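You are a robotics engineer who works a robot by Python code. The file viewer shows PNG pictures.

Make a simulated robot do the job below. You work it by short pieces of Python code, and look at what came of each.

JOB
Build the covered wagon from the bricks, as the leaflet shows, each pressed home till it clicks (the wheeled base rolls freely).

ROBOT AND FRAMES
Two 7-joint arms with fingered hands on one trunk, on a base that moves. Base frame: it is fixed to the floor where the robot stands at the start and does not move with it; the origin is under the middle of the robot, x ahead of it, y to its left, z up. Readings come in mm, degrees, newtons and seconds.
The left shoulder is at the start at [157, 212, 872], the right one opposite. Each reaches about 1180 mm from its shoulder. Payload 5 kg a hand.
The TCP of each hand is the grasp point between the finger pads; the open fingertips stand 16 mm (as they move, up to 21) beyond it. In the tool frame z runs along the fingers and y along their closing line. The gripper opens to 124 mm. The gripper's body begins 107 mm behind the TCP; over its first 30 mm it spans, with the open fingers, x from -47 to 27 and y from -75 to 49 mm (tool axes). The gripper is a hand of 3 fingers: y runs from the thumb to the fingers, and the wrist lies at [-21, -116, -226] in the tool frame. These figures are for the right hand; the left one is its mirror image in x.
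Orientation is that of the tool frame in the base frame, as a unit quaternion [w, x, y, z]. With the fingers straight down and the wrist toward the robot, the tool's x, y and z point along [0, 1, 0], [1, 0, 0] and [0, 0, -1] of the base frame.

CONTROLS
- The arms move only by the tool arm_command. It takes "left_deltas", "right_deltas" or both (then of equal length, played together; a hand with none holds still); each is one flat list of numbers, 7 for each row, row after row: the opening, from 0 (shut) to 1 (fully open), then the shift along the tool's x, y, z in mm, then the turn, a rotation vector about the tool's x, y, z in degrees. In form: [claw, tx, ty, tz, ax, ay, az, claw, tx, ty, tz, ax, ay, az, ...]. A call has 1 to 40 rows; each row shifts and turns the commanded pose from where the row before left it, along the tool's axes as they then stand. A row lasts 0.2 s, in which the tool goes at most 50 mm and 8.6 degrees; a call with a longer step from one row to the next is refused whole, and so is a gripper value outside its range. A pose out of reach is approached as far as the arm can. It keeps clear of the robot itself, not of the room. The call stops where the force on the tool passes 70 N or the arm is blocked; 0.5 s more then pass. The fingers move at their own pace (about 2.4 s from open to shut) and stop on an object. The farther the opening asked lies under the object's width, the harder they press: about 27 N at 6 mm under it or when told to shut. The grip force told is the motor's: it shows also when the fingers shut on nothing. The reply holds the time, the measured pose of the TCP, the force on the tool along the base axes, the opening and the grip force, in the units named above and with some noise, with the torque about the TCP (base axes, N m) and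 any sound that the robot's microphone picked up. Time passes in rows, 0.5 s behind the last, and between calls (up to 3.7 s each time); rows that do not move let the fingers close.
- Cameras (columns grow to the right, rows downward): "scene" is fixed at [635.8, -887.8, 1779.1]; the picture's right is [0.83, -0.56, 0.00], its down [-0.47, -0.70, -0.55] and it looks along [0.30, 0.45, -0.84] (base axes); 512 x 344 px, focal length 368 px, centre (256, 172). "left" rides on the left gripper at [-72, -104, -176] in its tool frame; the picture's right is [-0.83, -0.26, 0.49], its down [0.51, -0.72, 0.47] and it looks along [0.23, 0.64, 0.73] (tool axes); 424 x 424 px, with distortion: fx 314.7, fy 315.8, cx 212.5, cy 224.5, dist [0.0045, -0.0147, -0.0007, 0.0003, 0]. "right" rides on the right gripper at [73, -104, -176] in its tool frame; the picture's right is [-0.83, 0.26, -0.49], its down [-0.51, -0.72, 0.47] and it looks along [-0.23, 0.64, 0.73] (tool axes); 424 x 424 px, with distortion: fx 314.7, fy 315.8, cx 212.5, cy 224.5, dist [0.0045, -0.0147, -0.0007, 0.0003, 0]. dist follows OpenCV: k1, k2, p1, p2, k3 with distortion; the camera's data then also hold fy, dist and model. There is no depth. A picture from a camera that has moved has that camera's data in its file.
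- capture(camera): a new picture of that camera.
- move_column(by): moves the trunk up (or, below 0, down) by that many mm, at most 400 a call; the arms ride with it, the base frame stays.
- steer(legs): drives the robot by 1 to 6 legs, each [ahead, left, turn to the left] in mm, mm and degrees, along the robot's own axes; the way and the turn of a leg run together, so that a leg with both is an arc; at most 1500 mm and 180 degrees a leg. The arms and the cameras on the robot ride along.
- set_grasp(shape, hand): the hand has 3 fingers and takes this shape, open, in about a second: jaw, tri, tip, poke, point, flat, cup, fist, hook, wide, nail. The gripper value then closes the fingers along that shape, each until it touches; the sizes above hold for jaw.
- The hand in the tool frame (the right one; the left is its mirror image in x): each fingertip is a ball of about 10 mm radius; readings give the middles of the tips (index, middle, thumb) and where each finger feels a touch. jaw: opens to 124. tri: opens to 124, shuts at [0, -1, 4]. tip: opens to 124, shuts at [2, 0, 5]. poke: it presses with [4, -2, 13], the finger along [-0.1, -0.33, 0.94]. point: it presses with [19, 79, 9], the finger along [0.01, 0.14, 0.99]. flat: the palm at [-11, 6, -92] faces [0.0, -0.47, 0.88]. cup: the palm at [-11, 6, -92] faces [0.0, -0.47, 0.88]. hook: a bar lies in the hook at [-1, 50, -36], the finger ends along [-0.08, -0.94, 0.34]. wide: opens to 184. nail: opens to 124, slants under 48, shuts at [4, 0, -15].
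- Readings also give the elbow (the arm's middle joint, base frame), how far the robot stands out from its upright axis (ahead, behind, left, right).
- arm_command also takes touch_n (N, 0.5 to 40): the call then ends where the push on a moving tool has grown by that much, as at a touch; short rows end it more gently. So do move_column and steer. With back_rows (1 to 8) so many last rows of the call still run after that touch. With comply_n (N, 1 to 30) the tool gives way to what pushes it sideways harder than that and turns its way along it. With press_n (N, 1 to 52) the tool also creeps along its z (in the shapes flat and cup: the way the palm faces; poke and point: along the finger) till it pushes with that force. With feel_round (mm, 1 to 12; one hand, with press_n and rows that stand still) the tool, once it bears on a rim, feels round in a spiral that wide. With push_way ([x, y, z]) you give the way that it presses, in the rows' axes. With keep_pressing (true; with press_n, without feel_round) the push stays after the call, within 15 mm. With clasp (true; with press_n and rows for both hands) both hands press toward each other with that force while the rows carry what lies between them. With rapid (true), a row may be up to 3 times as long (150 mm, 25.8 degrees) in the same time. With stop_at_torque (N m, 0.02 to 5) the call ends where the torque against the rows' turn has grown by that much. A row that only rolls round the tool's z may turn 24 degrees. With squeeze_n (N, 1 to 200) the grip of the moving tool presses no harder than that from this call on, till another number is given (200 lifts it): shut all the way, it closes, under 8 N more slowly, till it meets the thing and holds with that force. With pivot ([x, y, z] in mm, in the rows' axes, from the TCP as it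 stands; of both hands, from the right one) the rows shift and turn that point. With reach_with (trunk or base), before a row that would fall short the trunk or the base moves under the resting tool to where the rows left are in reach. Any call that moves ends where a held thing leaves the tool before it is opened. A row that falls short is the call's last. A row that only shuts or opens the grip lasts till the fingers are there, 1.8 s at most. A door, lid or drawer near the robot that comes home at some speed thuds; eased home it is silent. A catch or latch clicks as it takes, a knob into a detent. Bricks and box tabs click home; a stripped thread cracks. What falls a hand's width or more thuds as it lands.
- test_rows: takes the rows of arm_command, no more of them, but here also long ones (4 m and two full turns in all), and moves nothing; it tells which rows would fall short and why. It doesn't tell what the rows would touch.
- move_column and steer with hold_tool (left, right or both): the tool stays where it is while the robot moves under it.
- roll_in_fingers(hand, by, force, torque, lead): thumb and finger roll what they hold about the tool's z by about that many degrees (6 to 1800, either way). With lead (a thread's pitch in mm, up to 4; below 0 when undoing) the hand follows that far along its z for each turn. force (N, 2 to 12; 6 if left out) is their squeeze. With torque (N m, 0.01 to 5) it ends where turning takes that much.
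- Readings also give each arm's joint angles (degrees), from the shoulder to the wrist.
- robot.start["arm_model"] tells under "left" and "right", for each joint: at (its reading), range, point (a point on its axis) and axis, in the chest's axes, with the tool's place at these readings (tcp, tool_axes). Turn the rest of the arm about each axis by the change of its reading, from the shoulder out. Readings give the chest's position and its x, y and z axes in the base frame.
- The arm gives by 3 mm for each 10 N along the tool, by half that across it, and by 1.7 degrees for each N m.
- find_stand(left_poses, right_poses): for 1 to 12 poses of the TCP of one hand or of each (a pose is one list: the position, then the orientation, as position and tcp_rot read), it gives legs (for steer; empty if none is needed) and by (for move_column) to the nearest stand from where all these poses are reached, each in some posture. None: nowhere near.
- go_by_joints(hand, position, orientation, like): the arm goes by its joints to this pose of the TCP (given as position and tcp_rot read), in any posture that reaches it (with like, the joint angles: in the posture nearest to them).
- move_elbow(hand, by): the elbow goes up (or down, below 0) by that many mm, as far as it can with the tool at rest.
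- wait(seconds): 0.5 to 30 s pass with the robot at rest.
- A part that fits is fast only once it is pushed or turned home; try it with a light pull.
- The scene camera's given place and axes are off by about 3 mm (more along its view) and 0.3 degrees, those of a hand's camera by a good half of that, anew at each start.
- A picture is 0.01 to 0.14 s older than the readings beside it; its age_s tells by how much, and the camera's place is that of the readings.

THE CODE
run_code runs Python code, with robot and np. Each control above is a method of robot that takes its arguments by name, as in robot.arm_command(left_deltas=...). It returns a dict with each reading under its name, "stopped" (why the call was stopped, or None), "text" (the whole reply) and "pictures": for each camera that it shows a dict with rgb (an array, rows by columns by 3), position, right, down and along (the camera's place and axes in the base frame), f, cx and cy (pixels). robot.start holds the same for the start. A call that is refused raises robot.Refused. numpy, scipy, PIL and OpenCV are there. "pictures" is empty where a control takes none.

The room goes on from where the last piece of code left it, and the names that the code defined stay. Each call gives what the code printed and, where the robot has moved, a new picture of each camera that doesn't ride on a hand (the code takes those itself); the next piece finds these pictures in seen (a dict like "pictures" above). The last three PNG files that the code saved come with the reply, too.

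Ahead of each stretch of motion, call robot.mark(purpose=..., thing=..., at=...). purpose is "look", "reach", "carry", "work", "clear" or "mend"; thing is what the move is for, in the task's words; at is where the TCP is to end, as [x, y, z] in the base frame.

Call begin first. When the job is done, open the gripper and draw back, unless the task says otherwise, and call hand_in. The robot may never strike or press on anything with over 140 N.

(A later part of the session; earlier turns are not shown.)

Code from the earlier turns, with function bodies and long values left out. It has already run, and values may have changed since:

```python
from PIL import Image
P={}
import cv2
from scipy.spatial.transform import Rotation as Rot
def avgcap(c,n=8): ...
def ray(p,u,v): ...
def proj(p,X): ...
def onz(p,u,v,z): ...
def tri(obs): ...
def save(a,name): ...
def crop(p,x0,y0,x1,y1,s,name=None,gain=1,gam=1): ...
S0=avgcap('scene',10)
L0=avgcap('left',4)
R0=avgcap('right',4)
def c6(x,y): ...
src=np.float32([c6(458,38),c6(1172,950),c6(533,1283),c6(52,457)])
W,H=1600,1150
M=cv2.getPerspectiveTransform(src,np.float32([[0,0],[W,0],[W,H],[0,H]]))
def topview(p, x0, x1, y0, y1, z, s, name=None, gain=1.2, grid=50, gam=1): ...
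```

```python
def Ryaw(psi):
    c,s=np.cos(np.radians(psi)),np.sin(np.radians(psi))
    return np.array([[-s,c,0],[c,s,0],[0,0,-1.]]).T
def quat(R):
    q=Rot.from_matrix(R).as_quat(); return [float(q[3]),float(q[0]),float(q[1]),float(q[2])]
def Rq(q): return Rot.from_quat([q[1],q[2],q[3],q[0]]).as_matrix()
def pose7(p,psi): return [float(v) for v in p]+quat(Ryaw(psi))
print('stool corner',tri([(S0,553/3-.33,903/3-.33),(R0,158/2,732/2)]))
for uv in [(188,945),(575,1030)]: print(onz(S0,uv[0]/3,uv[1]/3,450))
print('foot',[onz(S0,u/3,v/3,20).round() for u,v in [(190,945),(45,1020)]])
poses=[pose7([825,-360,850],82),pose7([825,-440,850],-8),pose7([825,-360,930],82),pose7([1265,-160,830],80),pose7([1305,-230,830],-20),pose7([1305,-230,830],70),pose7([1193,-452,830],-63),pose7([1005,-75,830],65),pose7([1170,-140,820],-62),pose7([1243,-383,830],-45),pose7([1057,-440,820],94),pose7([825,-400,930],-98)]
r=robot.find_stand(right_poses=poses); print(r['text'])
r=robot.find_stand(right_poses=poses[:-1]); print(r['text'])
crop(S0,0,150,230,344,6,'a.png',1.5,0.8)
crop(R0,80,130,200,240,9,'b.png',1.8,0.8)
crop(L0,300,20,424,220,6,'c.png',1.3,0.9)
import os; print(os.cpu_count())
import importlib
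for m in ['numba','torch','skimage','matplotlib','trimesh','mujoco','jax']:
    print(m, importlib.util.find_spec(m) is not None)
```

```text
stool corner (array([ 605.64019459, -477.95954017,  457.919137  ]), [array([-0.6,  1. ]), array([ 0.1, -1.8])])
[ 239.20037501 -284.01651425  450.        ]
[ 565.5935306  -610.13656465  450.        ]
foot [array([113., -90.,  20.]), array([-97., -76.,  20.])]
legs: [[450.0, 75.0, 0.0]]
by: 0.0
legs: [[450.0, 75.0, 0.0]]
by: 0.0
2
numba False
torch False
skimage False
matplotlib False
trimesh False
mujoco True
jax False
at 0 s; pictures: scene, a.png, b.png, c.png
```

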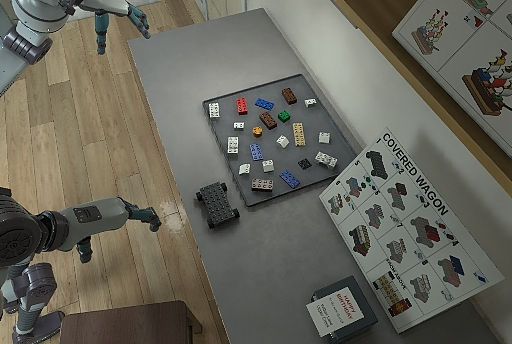

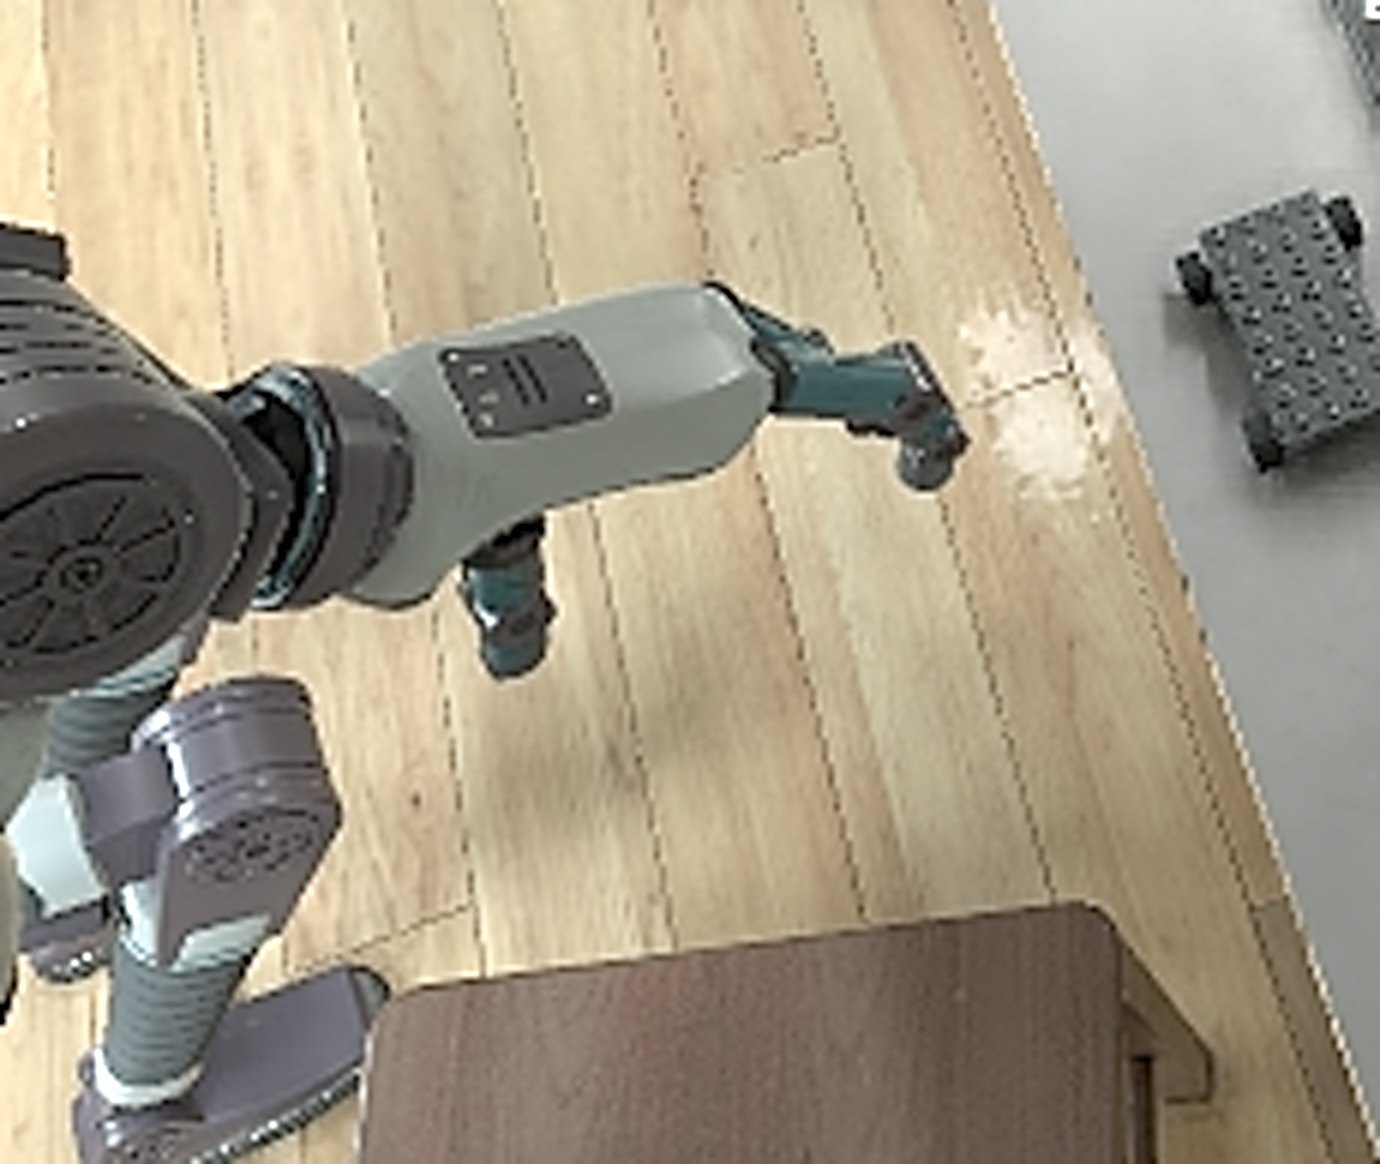

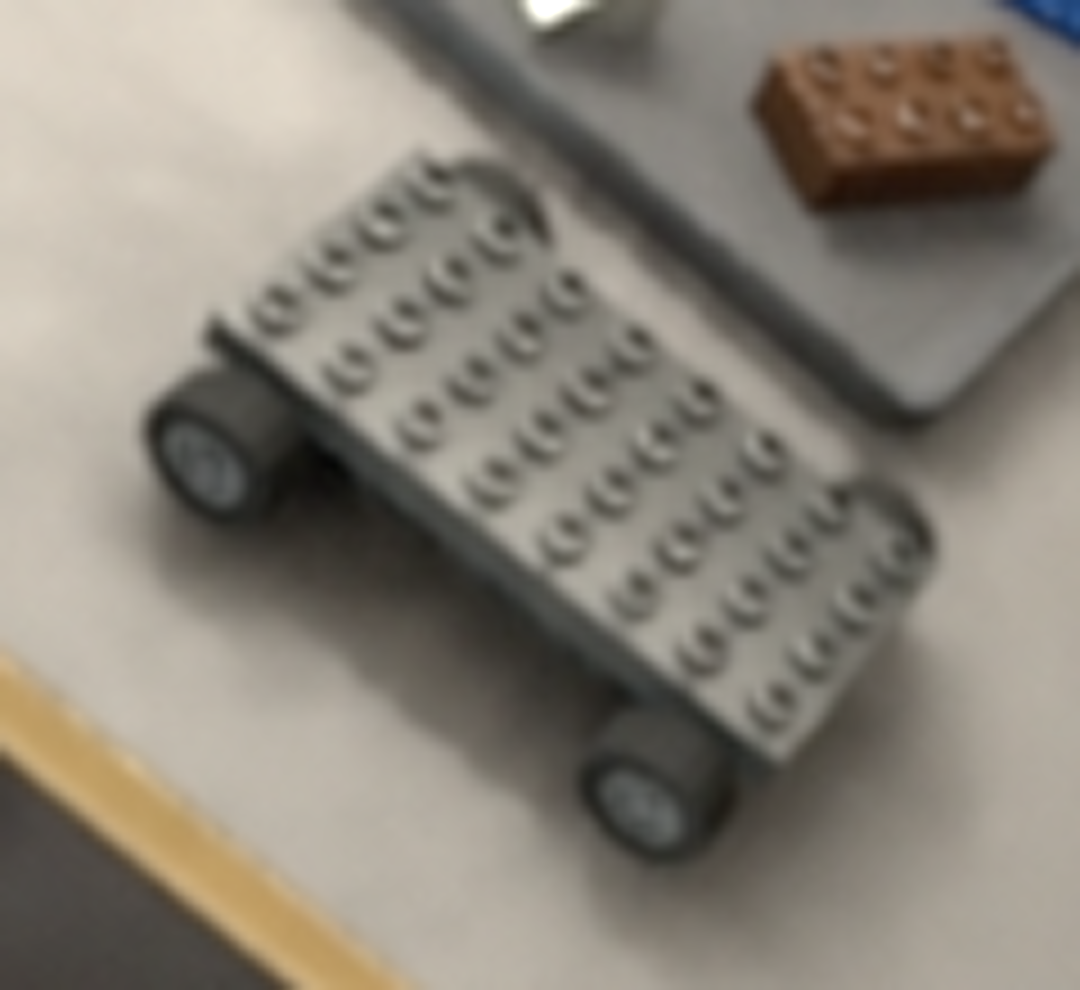

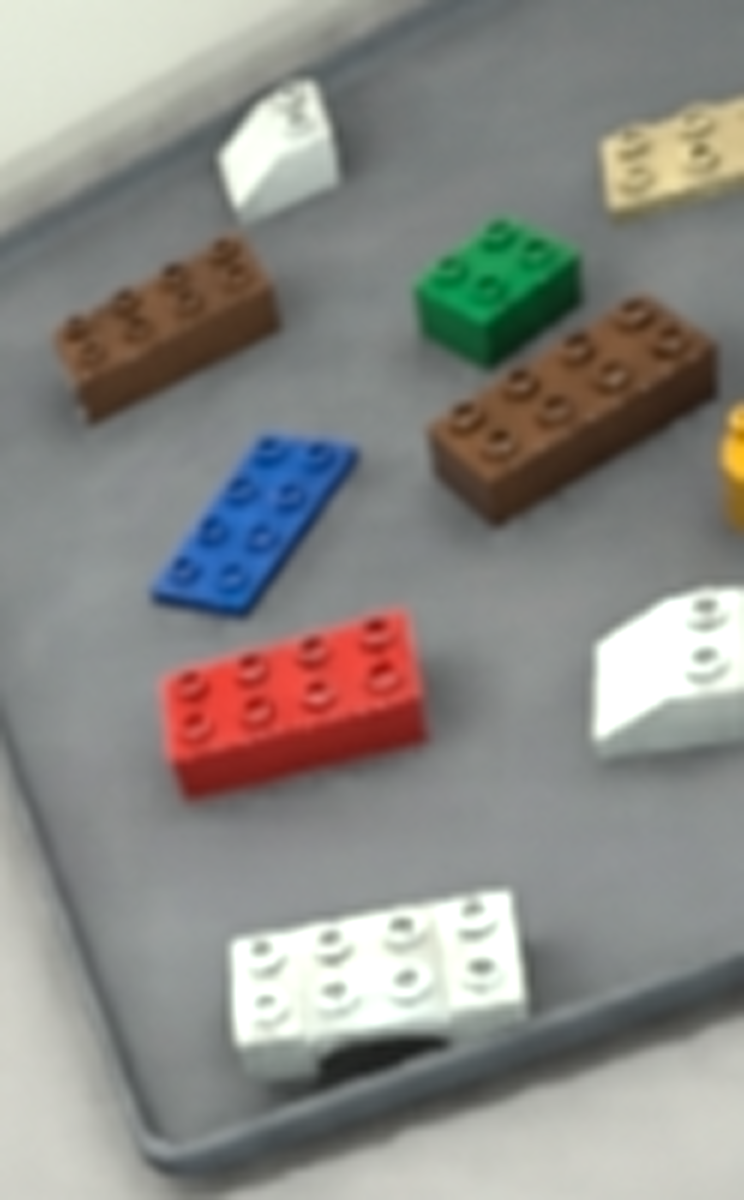

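```python
from scipy.optimize import least_squares
AM=robot.start['arm_model']
def rod(a,t):
    K=np.array([[0,-a[2],a[1]],[a[2],0,-a[0]],[-a[1],a[0],0]]); return np.eye(3)+np.sin(t)*K+(1-np.cos(t))*K@K
def fk(side,q):
    m=AM[side]; R=np.eye(3); t=np.zeros(3); pts=[]; axs=[]
    for i in range(7):
        a=np.array(m['axis'][i]); a=a/np.linalg.norm(a); p=np.array(m['point'][i])
        pts.append(R@p+t); axs.append(R@a)
        Ri=rod(a,np.radians(q[i]-m['at'][i])); t=t+R@(p-Ri@p); R=R@Ri
    return R@np.array(m['tcp'])+t, R@np.array(m['tool_axes']).T, np.array(pts), np.array(axs)
def chest(x,y,h,cz,cx,bow):
    Rz=Rot.from_euler('z',h,degrees=True).as_matrix(); return np.array([x,y,0])+Rz@np.array([cx,0,cz]), Rz@Rot.from_euler('y',bow,degrees=True).as_matrix()
def ik(side,C,p,R,q0,iters=60):
    cp,cR=C; pl=cR.T@(np.array(p)-cp); Rl=cR.T@R
    rg=np.array(AM[side]['range']); mid=rg.mean(1); half=(rg[:,1]-rg[:,0])/2
    q=np.array(q0,float)
    for it in range(iters):
        t,Rc,pts,axs=fk(side,q)
        e=np.r_[pl-t,300*Rot.from_matrix(Rl@Rc.T).as_rotvec()]
        J=np.vstack([np.cross(axs,t-pts).T,300*axs.T])
        Ji=J.T@np.linalg.inv(J@J.T+100*np.eye(6))
        g=-((q-mid)/half)**3*0.15*(it<iters-8)
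        dq=Ji@e+(np.eye(7)-Ji@J)@g
        dq*=min(1,0.3/np.abs(dq).max()); q=np.clip(q+np.degrees(dq),rg[:,0],rg[:,1])
    return q,np.linalg.norm(e),np.min(half-np.abs(q-mid)),cp+cR@pts[3]
tests=[([825,-360,850],82),([825,-440,850],-8),([825,-360,930],-98),([1265,-160,830],80),([1305,-230,830],-20),([1305,-230,830],70),([1193,-452,830],-63),([1005,-75,830],65),([1170,-140,820],-62),([1243,-383,830],-45),([1057,-440,820],94),([972,-415,830],-35)]
for st in [(450,75,0,886,143,46.4),(450,-50,-10,886,143,46.4),(450,-50,-10,1150,60,20),(450,-50,-10,1250,0,0),(500,-80,-20,1250,0,0),(520,-80,-10,1150,0,0)]:
    C=chest(*st); print(st)
    for p,psi in tests:
        q,e,mg,el=ik('right',C,p,Ryaw(psi),[50,50,0,70,90,-40,0])
        print('  ',p,psi,'err %.0f margin %.0f'%(e,mg),q.round(),el.round())
```

```text
(450, 75, 0, 886, 143, 46.4)
   [825, -360, 850] 82 err 0 margin 8 [  12.   70.   80.  130.  137. -107.  -37.] [ 540. -599.  763.]
   [825, -440, 850] -8 err 0 margin 4 [  -7.   59.  108.  140.   99. -102.   26.] [ 427. -566.  754.]
   [825, -360, 930] -98 err 0 margin 2 [  81.  141.   -2.  142.  118. -103.  126.] [ 424. -436. 1199.]
   [1265, -160, 830] 80 err 0 margin 21 [124.  48. -47.  91. 105. -94. -35.] [ 946. -473.  819.]
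   [1305, -230, 830] -20 err 0 margin 14 [ 130.   53.  -58.  105.   58. -101.   60.] [ 920. -500.  854.]
   [1305, -230, 830] 70 err 0 margin 21 [124.  49. -45.  84. 100. -94. -35.] [ 935. -484.  823.]
   [1193, -452, 830] -63 err 8 margin 0 [ 130.   72.  -59.  110.   56. -115.   84.] [ 787. -581.  869.]
   [1005, -75, 830] 65 err 0 margin 8 [ 12. 113.  58. 136. 119. -53.  -3.] [ 744. -566. 1036.]
   [1170, -140, 820] -62 err 8 margin 0 [ 162.   46.  -97.  119.   82. -115.  127.] [ 931. -458. 1021.]
   [1243, -383, 830] -45 err 0 margin 5 [ 127.   65.  -55.  108.   55. -110.   72.] [ 834. -559.  856.]
   [1057, -440, 820] 94 err 0 margin 9 [ 100.   82.  -27.   98.  127. -106.  -66.] [ 694. -608.  847.]
   [972, -415, 830] -35 err 0 margin 5 [  10.   79.   74.  139.   75. -109.   64.] [ 582. -613.  821.]
(450, -50, -10, 886, 143, 46.4)
   [825, -360, 850] 82 err 0 margin 4 [ 34.  94.  46. 140. 140. -77. -34.] [ 523. -760.  927.]
   [825, -440, 850] -8 err 70 margin 0 [ 27.  83.  71. 144. 102. -99.  55.] [ 487. -758.  844.]
   [825, -360, 930] -98 err 0 margin 0 [ 54. 147.  37. 140. 135. -98. 143.] [ 499. -520. 1285.]
   [1265, -160, 830] 80 err 0 margin 25 [128.  24. -54.  86.  98. -90. -28.] [ 979. -529.  830.]
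   [1305, -230, 830] -20 err 0 margin 12 [ 137.   28.  -68.   99.   57. -103.   70.] [ 965. -555.  890.]
   [1305, -230, 830] 70 err 0 margin 26 [128.  27. -52.  82.  94. -89. -27.] [ 965. -552.  830.]
   [1193, -452, 830] -63 err 6 margin 0 [ 148.   49.  -82.  110.   66. -115.  103.] [ 834. -678.  946.]
   [1005, -75, 830] 65 err 0 margin 14 [131.  31. -56. 130.  92. -83.  23.] [ 946. -579.  848.]
   [1170, -140, 820] -62 err 1 margin 0 [ 159.   18.  -93.  107.   87. -115.  135.] [ 971. -473. 1051.]
   [1243, -383, 830] -45 err 0 margin 3 [ 140.   42.  -71.  107.   59. -112.   87.] [ 887. -642.  905.]
   [1057, -440, 820] 94 err 0 margin 15 [ 118.   60.  -44.  106.  122. -100.  -50.] [ 749. -727.  816.]
   [972, -415, 830] -35 err 0 margin 1 [ 37. 122.  33. 143.  88. -77.  95.] [ 570. -687. 1134.]
(450, -50, -10, 1150, 60, 20)
   [825, -360, 850] 82 err 0 margin 7 [ 38.  78. -23. 137. 104. -67. -45.] [ 475. -741. 1044.]
   [825, -440, 850] -8 err 101 margin 0 [-14.  68.  27. 144.  47. -77.  49.] [ 350. -705.  991.]
   [825, -360, 930] -98 err 38 margin 0 [ 136.   49. -115.  144.   96. -110.  172.] [ 737. -662. 1277.]
   [1265, -160, 830] 80 err 0 margin 38 [ 86.  21. -59.  74.  89. -77. -47.] [ 885. -489.  975.]
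   [1305, -230, 830] -20 err 0 margin 27 [ 85.  24. -64.  89.  33. -88.  64.] [ 871. -506.  967.]
   [1305, -230, 830] 70 err 0 margin 39 [ 86.  23. -56.  68.  86. -76. -45.] [ 878. -502.  978.]
   [1193, -452, 830] -63 err 0 margin 4 [  75.   39.  -52.  101.   26. -111.   89.] [ 771. -603.  937.]
   [1005, -75, 830] 65 err 0 margin 20 [ 80.  36. -69. 124.  67. -68.   6.] [ 802. -583.  952.]
   [1170, -140, 820] -62 err 1 margin 0 [  48.  -21.  -22.   99.  -50. -115.   51.] [ 759. -130.  771.]
   [1243, -383, 830] -45 err 0 margin 15 [  80.   35.  -58.   97.   29. -100.   79.] [ 806. -581.  954.]
   [1057, -440, 820] 94 err 0 margin 29 [ 74.  56. -52.  97. 106. -86. -70.] [ 669. -690.  989.]
   [972, -415, 830] -35 err 0 margin 6 [ 66.  64. -55. 138.  36. -99.  86.] [ 599. -716.  995.]
(450, -50, -10, 1250, 0, 0)
   [825, -360, 850] 82 err 0 margin 18 [ 21.  69. -36. 126.  94. -67. -52.] [ 453. -710. 1079.]
   [825, -440, 850] -8 err 0 margin 3 [ -3.  81. -24. 141.  30. -61.  65.] [ 379. -730. 1161.]
   [825, -360, 930] -98 err 21 margin 0 [   9.  -23.   -2.  138.  -76. -115.   37.] [569. -95. 821.]
   [1265, -160, 830] 80 err 0 margin 35 [ 62.  12. -55.  53.  84. -75. -62.] [ 843. -409. 1048.]
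   [1305, -230, 830] -20 err 0 margin 38 [ 57.  17. -59.  73.  23. -77.  56.] [ 811. -439. 1014.]
   [1305, -230, 830] 70 err 0 margin 35 [ 64.  12. -50.  45.  81. -74. -62.] [ 847. -412. 1060.]
   [1193, -452, 830] -63 err 0 margin 14 [  43.   26.  -38.   86.    7. -101.   76.] [ 717. -504.  948.]
   [1005, -75, 830] 65 err 0 margin 33 [ 50.  32. -66. 111.  63. -65.  -7.] [ 719. -544.  987.]
   [1170, -140, 820] -62 err 0 margin 2 [  36.   -5.  -37.   85.  -21. -113.   76.] [ 741. -255.  882.]
   [1243, -383, 830] -45 err 0 margin 24 [ 50.  25. -48.  82.  15. -91.  70.] [ 750. -502.  982.]
   [1057, -440, 820] 94 err 0 margin 30 [ 50.  47. -52.  81. 100. -85. -80.] [ 651. -636. 1044.]
   [972, -415, 830] -35 err 0 margin 18 [ 29.  54. -46. 126.  22. -92.  77.] [ 536. -658.  999.]
(500, -80, -20, 1250, 0, 0)
   [825, -360, 850] 82 err 0 margin 15 [ 33.  61. -50. 129.  90. -70. -48.] [ 460. -720. 1047.]
   [825, -440, 850] -8 err 4 margin 0 [ 14.  70. -39. 144.  29. -70.  56.] [ 363. -724. 1074.]
   [825, -360, 930] -98 err 35 margin 0 [   2.  -23.  -18.  139.  -79. -115.   39.] [ 557. -116.  815.]
   [1265, -160, 830] 80 err 0 margin 27 [ 63.   4. -63.  57.  85. -73. -59.] [ 853. -437. 1045.]
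   [1305, -230, 830] -20 err 0 margin 31 [ 58.   8. -66.  76.  23. -79.  59.] [ 825. -459. 1012.]
   [1305, -230, 830] 70 err 0 margin 28 [ 63.   5. -58.  50.  82. -72. -58.] [ 854. -446. 1053.]
   [1193, -452, 830] -63 err 0 margin 11 [  44.   17.  -44.   89.    4. -104.   76.] [ 725. -513.  932.]
   [1005, -75, 830] 65 err 0 margin 32 [ 52.  23. -73. 112.  60. -66.  -4.] [ 737. -554.  979.]
   [1170, -140, 820] -62 err 0 margin 1 [  33.  -13.  -45.   86.  -24. -114.   76.] [ 745. -257.  876.]
   [1243, -383, 830] -45 err 0 margin 22 [ 51.  17. -55.  85.  14. -93.  71.] [ 761. -519.  973.]
   [1057, -440, 820] 94 err 0 margin 31 [ 54.  39. -59.  86.  99. -84. -77.] [ 656. -661. 1037.]
   [972, -415, 830] -35 err 0 margin 16 [ 32.  44. -52. 128.  18. -97.  73.] [ 541. -651.  954.]
(520, -80, -10, 1150, 0, 0)
   [825, -360, 850] 82 err 0 margin 4 [ 19.  78. -27. 140. 101. -66. -42.] [ 490. -761. 1050.]
   [825, -440, 850] -8 err 128 margin 0 [-29.  62.  22. 144.  43. -83.  46.] [ 355. -701.  947.]
   [825, -360, 930] -98 err 49 margin 0 [ 130.   39. -130.  144.  100.  -96.  172.] [ 764. -624. 1378.]
   [1265, -160, 830] 80 err 0 margin 40 [ 66.  21. -61.  76.  89. -75. -45.] [ 896. -508.  979.]
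   [1305, -230, 830] -20 err 0 margin 27 [ 66.  24. -67.  91.  33. -88.  67.] [ 886. -524.  978.]
   [1305, -230, 830] 70 err 0 margin 41 [ 65.  23. -58.  71.  86. -74. -43.] [ 887. -524.  980.]
   [1193, -452, 830] -63 err 0 margin 3 [  57.   40.  -57.  103.   29. -112.   93.] [ 784. -627.  954.]
   [1005, -75, 830] 65 err 0 margin 19 [ 61.  34. -71. 125.  65. -68.   9.] [ 823. -593.  957.]
   [1170, -140, 820] -62 err 2 margin 0 [  26.  -23.  -23.   99.  -51. -115.   52.] [ 758. -136.  774.]
   [1243, -383, 830] -45 err 0 margin 14 [  61.   35.  -61.   99.   30. -101.   82.] [ 819. -602.  965.]
   [1057, -440, 820] 94 err 0 margin 30 [ 52.  56. -51. 100. 105. -85. -68.] [ 675. -710.  990.]
   [972, -415, 830] -35 err 0 margin 4 [  47.   63.  -58.  140.   35. -101.   89.] [ 621. -731.  997.]
at 0 s; pictures: none, as the robot has not moved
```

```python
tests=[([825,-360,850],82),([825,-440,860],-8),([825,-440,980],-8),([825,-360,980],82),([1265,-160,830],80),([1305,-230,830],-20),([1305,-230,830],70),([1193,-452,830],-63),([1005,-75,830],65),([1170,-140,820],118),([1243,-383,830],45),([1057,-440,820],94),([972,-415,830],-35),([960,-340,830],60)]
for st in [(x,y,h,z,0,0) for z in (1200,1270,1340) for (x,y,h) in [(350,-50,0),(400,0,0),(420,-60,-10),(400,0,-15),(450,50,-10)]]:
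    C=chest(*st); out=[];els=[]
    for p,psi in tests:
        q,e,mg,el=ik('right',C,p,Ryaw(psi),[50,50,-40,70,60,-70,0],40)
        out.append(int(mg) if e<2 else -int(e)); els.append(el[2])
    q,e,mg,el=ik('left',C,[828,104,1070],Ryaw(0),AM['left']['at'],60)
    print(st[:4],out,int(min(els)),'L',int(e),int(mg))
```

```text
(350, -50, 0, 1200) [23, 6, 4, 21, 27, 41, -9, 17, 40, 18, 46, 25, 24, 36] 974 L 0 0
(400, 0, 0, 1200) [21, 4, 2, 18, 35, 38, 36, 17, 31, 20, 46, 25, 19, 31] 977 L 45 0
(420, -60, -10, 1200) [19, 1, -5, 16, 31, 37, 30, 13, 35, 21, 46, 27, 19, 30] 965 L 125 0
(400, 0, -15, 1200) [28, 10, 8, 26, 20, 32, -23, 20, 40, 16, 44, 21, 25, 39] 970 L 108 0
(450, 50, -10, 1200) [23, 7, 5, 21, 34, 38, 35, 19, 29, 19, 44, 22, 20, 33] 972 L 118 0
(350, -50, 0, 1270) [27, 9, 4, 22, 13, 41, -25, 21, 43, 20, 48, 28, 27, 39] 1006 L 12 0
(400, 0, 0, 1270) [24, 8, 2, 19, 38, 43, 31, 21, 35, 22, 49, 28, 23, 35] 1011 L 64 0
(420, -60, -10, 1270) [22, 5, 0, 17, 28, 35, 25, 18, 38, 23, 50, 29, 23, 34] 993 L 158 0
(400, 0, -15, 1270) [31, 13, 9, 26, -6, 30, -37, 25, 44, 19, 41, 24, 30, 43] 999 L 136 0
(450, 50, -10, 1270) [27, 11, 6, 22, 36, 43, 33, 23, 33, 21, 47, 25, 24, 37] 1004 L 144 0
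(350, -50, 0, 1340) [31, 14, 7, 24, -22, 38, -46, 27, 48, 12, 41, 30, 32, 44] 1043 L 9 0
(400, 0, 0, 1340) [28, 13, 5, 21, 35, 47, 14, 27, 40, 24, 52, 30, 28, 39] 1048 L 62 0
(420, -60, -10, 1340) [26, 10, 2, 19, 24, 33, -9, 23, 43, 25, 47, 31, 28, 38] 1026 L 167 0
(400, 0, -15, 1340) [35, 18, 11, 28, -29, 27, -58, 31, 48, -3, 31, 26, 35, 47] 1034 L 140 0
(450, 50, -10, 1340) [31, 16, 8, 24, 35, 43, 19, 29, 38, 23, 50, 27, 29, 41] 1041 L 143 0
at 0 s; pictures: none, as the robot has not moved
```

```python
robot.mark(purpose="reach",thing="bricks on the tray",at=[567,-482,1064])
r=robot.move_column(by=385,hold_tool='both'); print(r['text'])
```

```text
clock: 6.4
left_position: [827.7, 103.6, 1071.2]
left_tcp_rot: [-0.001, 0.707, 0.707, -0.001]
left_contact_force: [0.1, 0.6, 0.3]
left_ft_torque: [-0.04, 0.01, 0.0]
left_grip_width: 123.4
left_finger_force: 0.0
left_shape: jaw
left_fingertips: [[-8.8, 70.9, 4.4], [16.6, 71.1, 5.2], [0.3, -72.4, 2.2]]
left_joint angles: [100.4, 36.5, -66.6, 98.9, 49.5, -85.4, 55.4]
left_elbow: [459.0, 469.8, 1179.4]
right_position: [567.9, -482.3, 1063.5]
right_tcp_rot: [0.0, 0.707, 0.707, 0.0]
right_contact_force: [-0.3, -0.2, 0.5]
right_ft_torque: [0.01, 0.0, 0.0]
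right_grip_width: 123.6
right_finger_force: 0.0
right_shape: jaw
right_fingertips: [[8.6, 71.0, 4.2], [-15.8, 71.5, 4.9], [1.1, -71.7, 2.6]]
right_joint angles: [57.8, 100.9, -35.9, 125.7, 74.0, -51.5, 38.2]
right_elbow: [53.1, -682.3, 1337.3]
trunk travel left (down, up): [-460.0, 103.0]
robot x, y, heading: [0.7, -2.7, -0.0]
stands out: [924.0, 260.0, 561.0, 771.0]
chest position: [47.2, -0.9, 1275.5]
chest axes: [[0.9078, 0.0, -0.4193], [0.0, 1.0, 0.0], [0.4193, 0.0, 0.9078]]
at 6 s; pictures: scene
```

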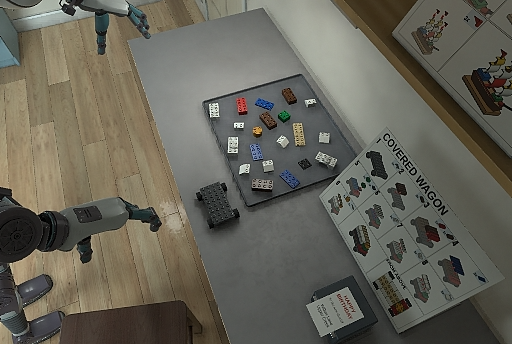

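```python
for st in [(x,y,h,1275,47,24.8) for (x,y,h) in [(330,0,0),(360,0,0),(360,30,0),(390,30,0),(380,30,-5),(420,60,-10)]]:
    C=chest(*st); out=[];els=[]
    for p,psi in tests:
        q,e,mg,el=ik('right',C,p,Ryaw(psi),[70,50,-40,70,60,-70,0],40)
        out.append(int(mg) if e<2 else -int(e)); els.append(el[2])
    print(st[:4],out,int(min(els)))
# wall and shelf edge
n=np.array([1,-0.2,0]);p0=np.array([1395,-200,808])
for uv in [(335,0),(420,82),(511,172),(392,33),(511,150)]:
    d=ray(S0,*uv);o=S0['position'];print(uv,(o+d*((p0-o)@n)/(d@n)).round())
```

```text
(330, 0, 0, 1275) [27, 10, 5, 22, 33, 44, 7, 22, 39, 20, 48, 26, 26, 38] 1007
(360, 0, 0, 1275) [23, 7, 2, 18, 37, 42, 34, 21, 34, 22, 49, 28, 22, 34] 1006
(360, 30, 0, 1275) [26, 9, 4, 21, 36, 43, 31, 23, 34, 21, 48, 26, 23, 36] 1012
(390, 30, 0, 1275) [22, 7, 2, 17, 37, 41, 39, 21, 29, 23, 49, 28, 19, 32] 1013
(380, 30, -5, 1275) [25, 9, 4, 20, 37, 42, 33, 22, 34, 21, 48, 26, 23, 35] 1003
(420, 60, -10, 1275) [25, 9, 4, 20, 36, 42, 38, 22, 31, 21, 47, 25, 22, 35] 1000
(335, 0) [1402. -166. 1144.]
(420, 82) [1323. -560. 1167.]
(511, 172) [1267. -838. 1179.]
(392, 33) [1350. -424. 1208.]
(511, 150) [1273. -810. 1215.]
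at 6 s; pictures: none, as the robot has not moved
```

```python
robot.mark(purpose="reach",thing="first brown brick",at=[928,-450,1064])
r=robot.steer(legs=[[360,33,0]]); print(r['text'])
R1=avgcap('right',4); L1=avgcap('left',4); S1=avgcap('scene',6)
crop(R1,0,0,424,424,3,'a.png',1.4); crop(L1,0,0,424,424,2,'b.png',1.2)
```

```text
clock: 9.3
left_position: [1185.8, 133.3, 1071.6]
left_tcp_rot: [-0.001, 0.708, 0.706, -0.001]
left_contact_force: [0.0, 0.0, 0.4]
left_ft_torque: [0.04, -0.02, 0.0]
left_grip_width: 123.9
left_finger_force: 0.1
left_shape: jaw
left_fingertips: [[-8.8, 70.9, 4.4], [16.6, 71.1, 5.2], [0.3, -72.4, 2.2]]
left_joint angles: [100.4, 36.5, -66.6, 98.9, 49.5, -85.4, 55.4]
left_elbow: [816.3, 504.2, 1181.0]
right_position: [923.1, -451.6, 1063.4]
right_tcp_rot: [0.001, 0.707, 0.707, 0.001]
right_contact_force: [-0.9, -0.1, 0.4]
right_ft_torque: [0.04, -0.01, -0.02]
right_grip_width: 123.6
right_finger_force: 0.0
right_shape: jaw
right_fingertips: [[8.6, 71.0, 4.2], [-15.8, 71.5, 4.9], [1.1, -71.7, 2.6]]
right_joint angles: [57.8, 101.0, -35.9, 125.8, 74.1, -51.5, 38.2]
right_elbow: [407.5, -654.5, 1339.8]
trunk travel left (down, up): [-459.0, 105.0]
robot x, y, heading: [354.3, 29.0, -0.2]
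stands out: [923.0, 260.0, 561.0, 771.0]
chest position: [403.4, 32.3, 1274.6]
chest axes: [[0.9081, -0.0011, -0.4188], [0.0013, 1.0, 0.0001], [0.4188, -0.0007, 0.9081]]
at 9 s; pictures: scene, a.png, b.png
```

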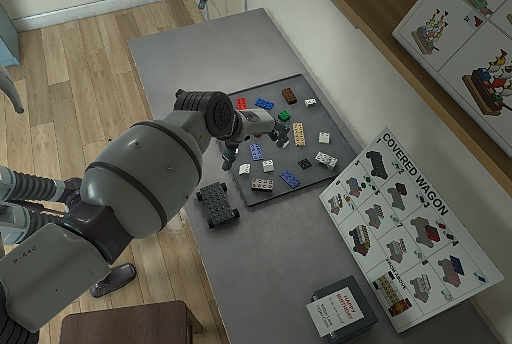

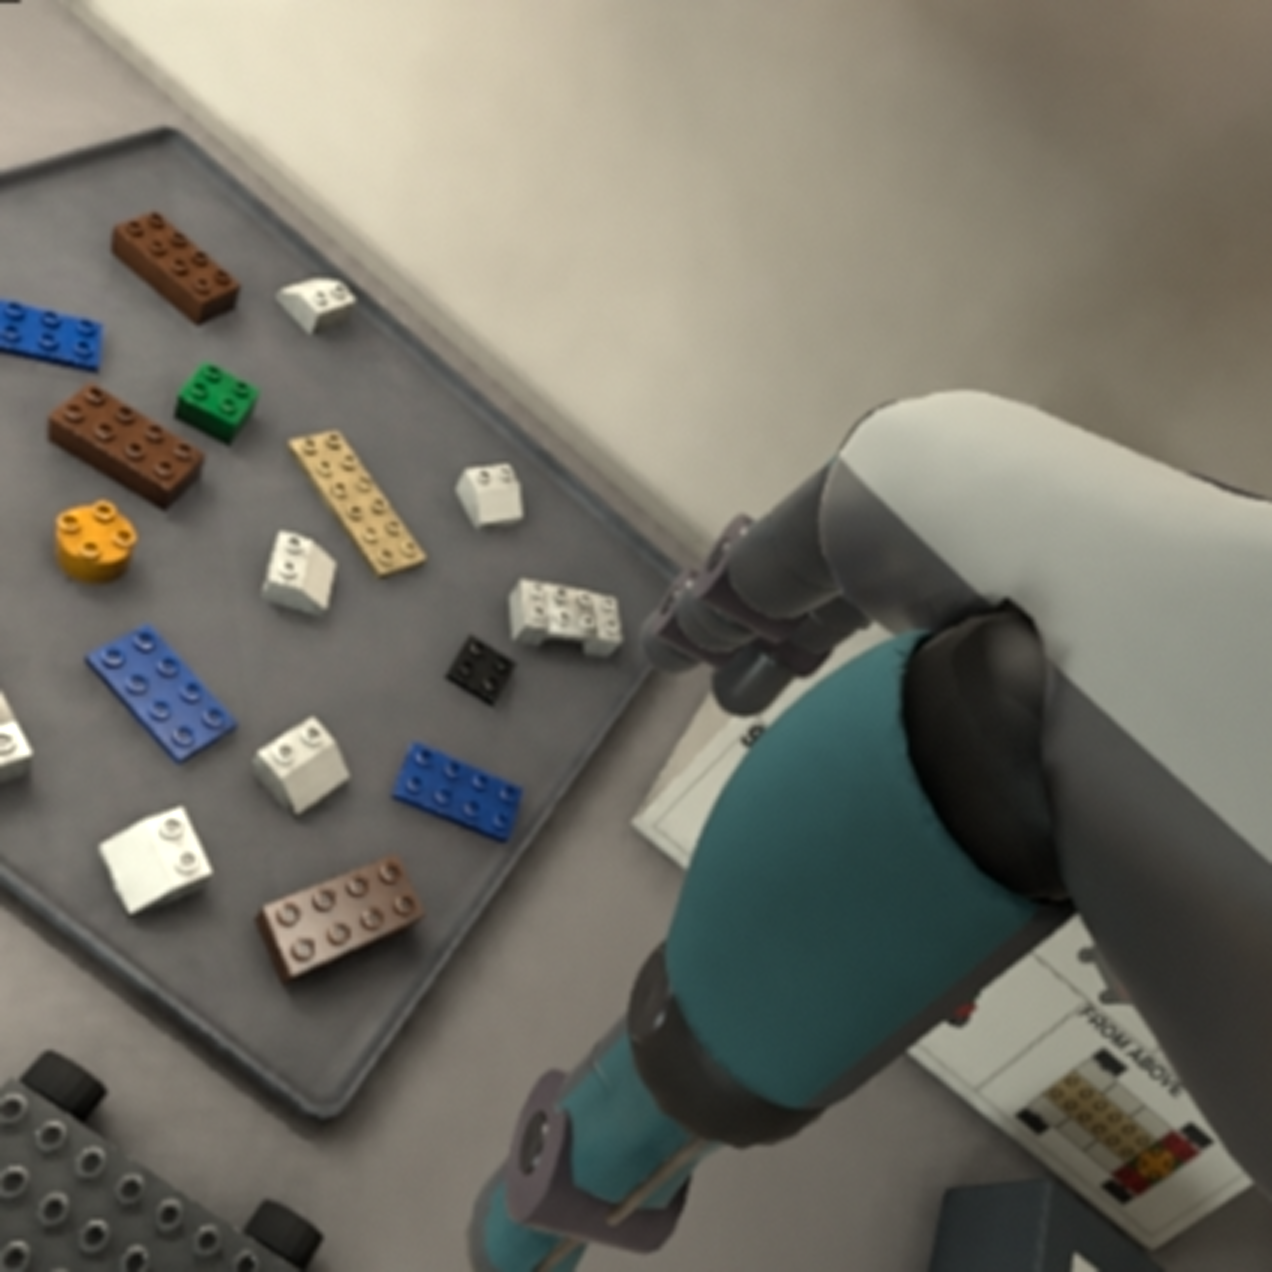

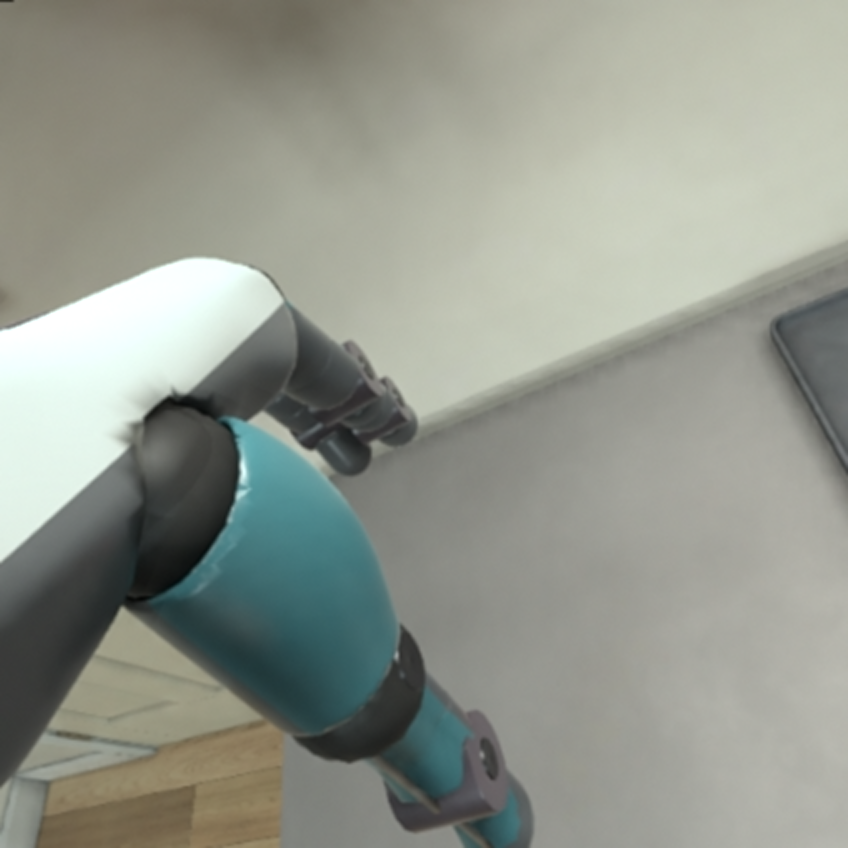

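```python
rs=[robot.capture(camera='right') for i in range(6)]
print(rs[0].keys()); print(rs[0]['text'])
for r in rs:
    p=r['pictures']['right']; print(r.get('right_position'),r.get('right_tcp_rot'),p['position'],p['along'],p['right'],r.get('clock'))
a=np.stack([r['pictures']['right']['rgb'].astype(float) for r in rs]); print(a.std(0).mean())
crop(R1,20,220,180,340,9,'a.png',1.3); crop(R1,80,130,220,240,10,'b.png',1.3)
```

```text
dict_keys(['stopped', 'text', 'taken', 'pictures'])
taken
None None [ 818.8 -377.1 1238.9] [ 0.6404 -0.2333 -0.7317] [ 0.2599 -0.8307  0.4924] None
None None [ 818.8 -377.1 1238.9] [ 0.6404 -0.2333 -0.7317] [ 0.2599 -0.8307  0.4924] None
None None [ 818.8 -377.1 1238.9] [ 0.6404 -0.2333 -0.7317] [ 0.2599 -0.8307  0.4924] None
None None [ 818.8 -377.1 1238.9] [ 0.6404 -0.2333 -0.7317] [ 0.2599 -0.8307  0.4924] None
None None [ 818.8 -377.1 1238.9] [ 0.6404 -0.2333 -0.7317] [ 0.2599 -0.8307  0.4924] None
None None [ 818.8 -377.1 1238.9] [ 0.6404 -0.2333 -0.7317] [ 0.2599 -0.8307  0.4924] None
2.911343472954853
at 9 s; pictures: a.png, b.png
```

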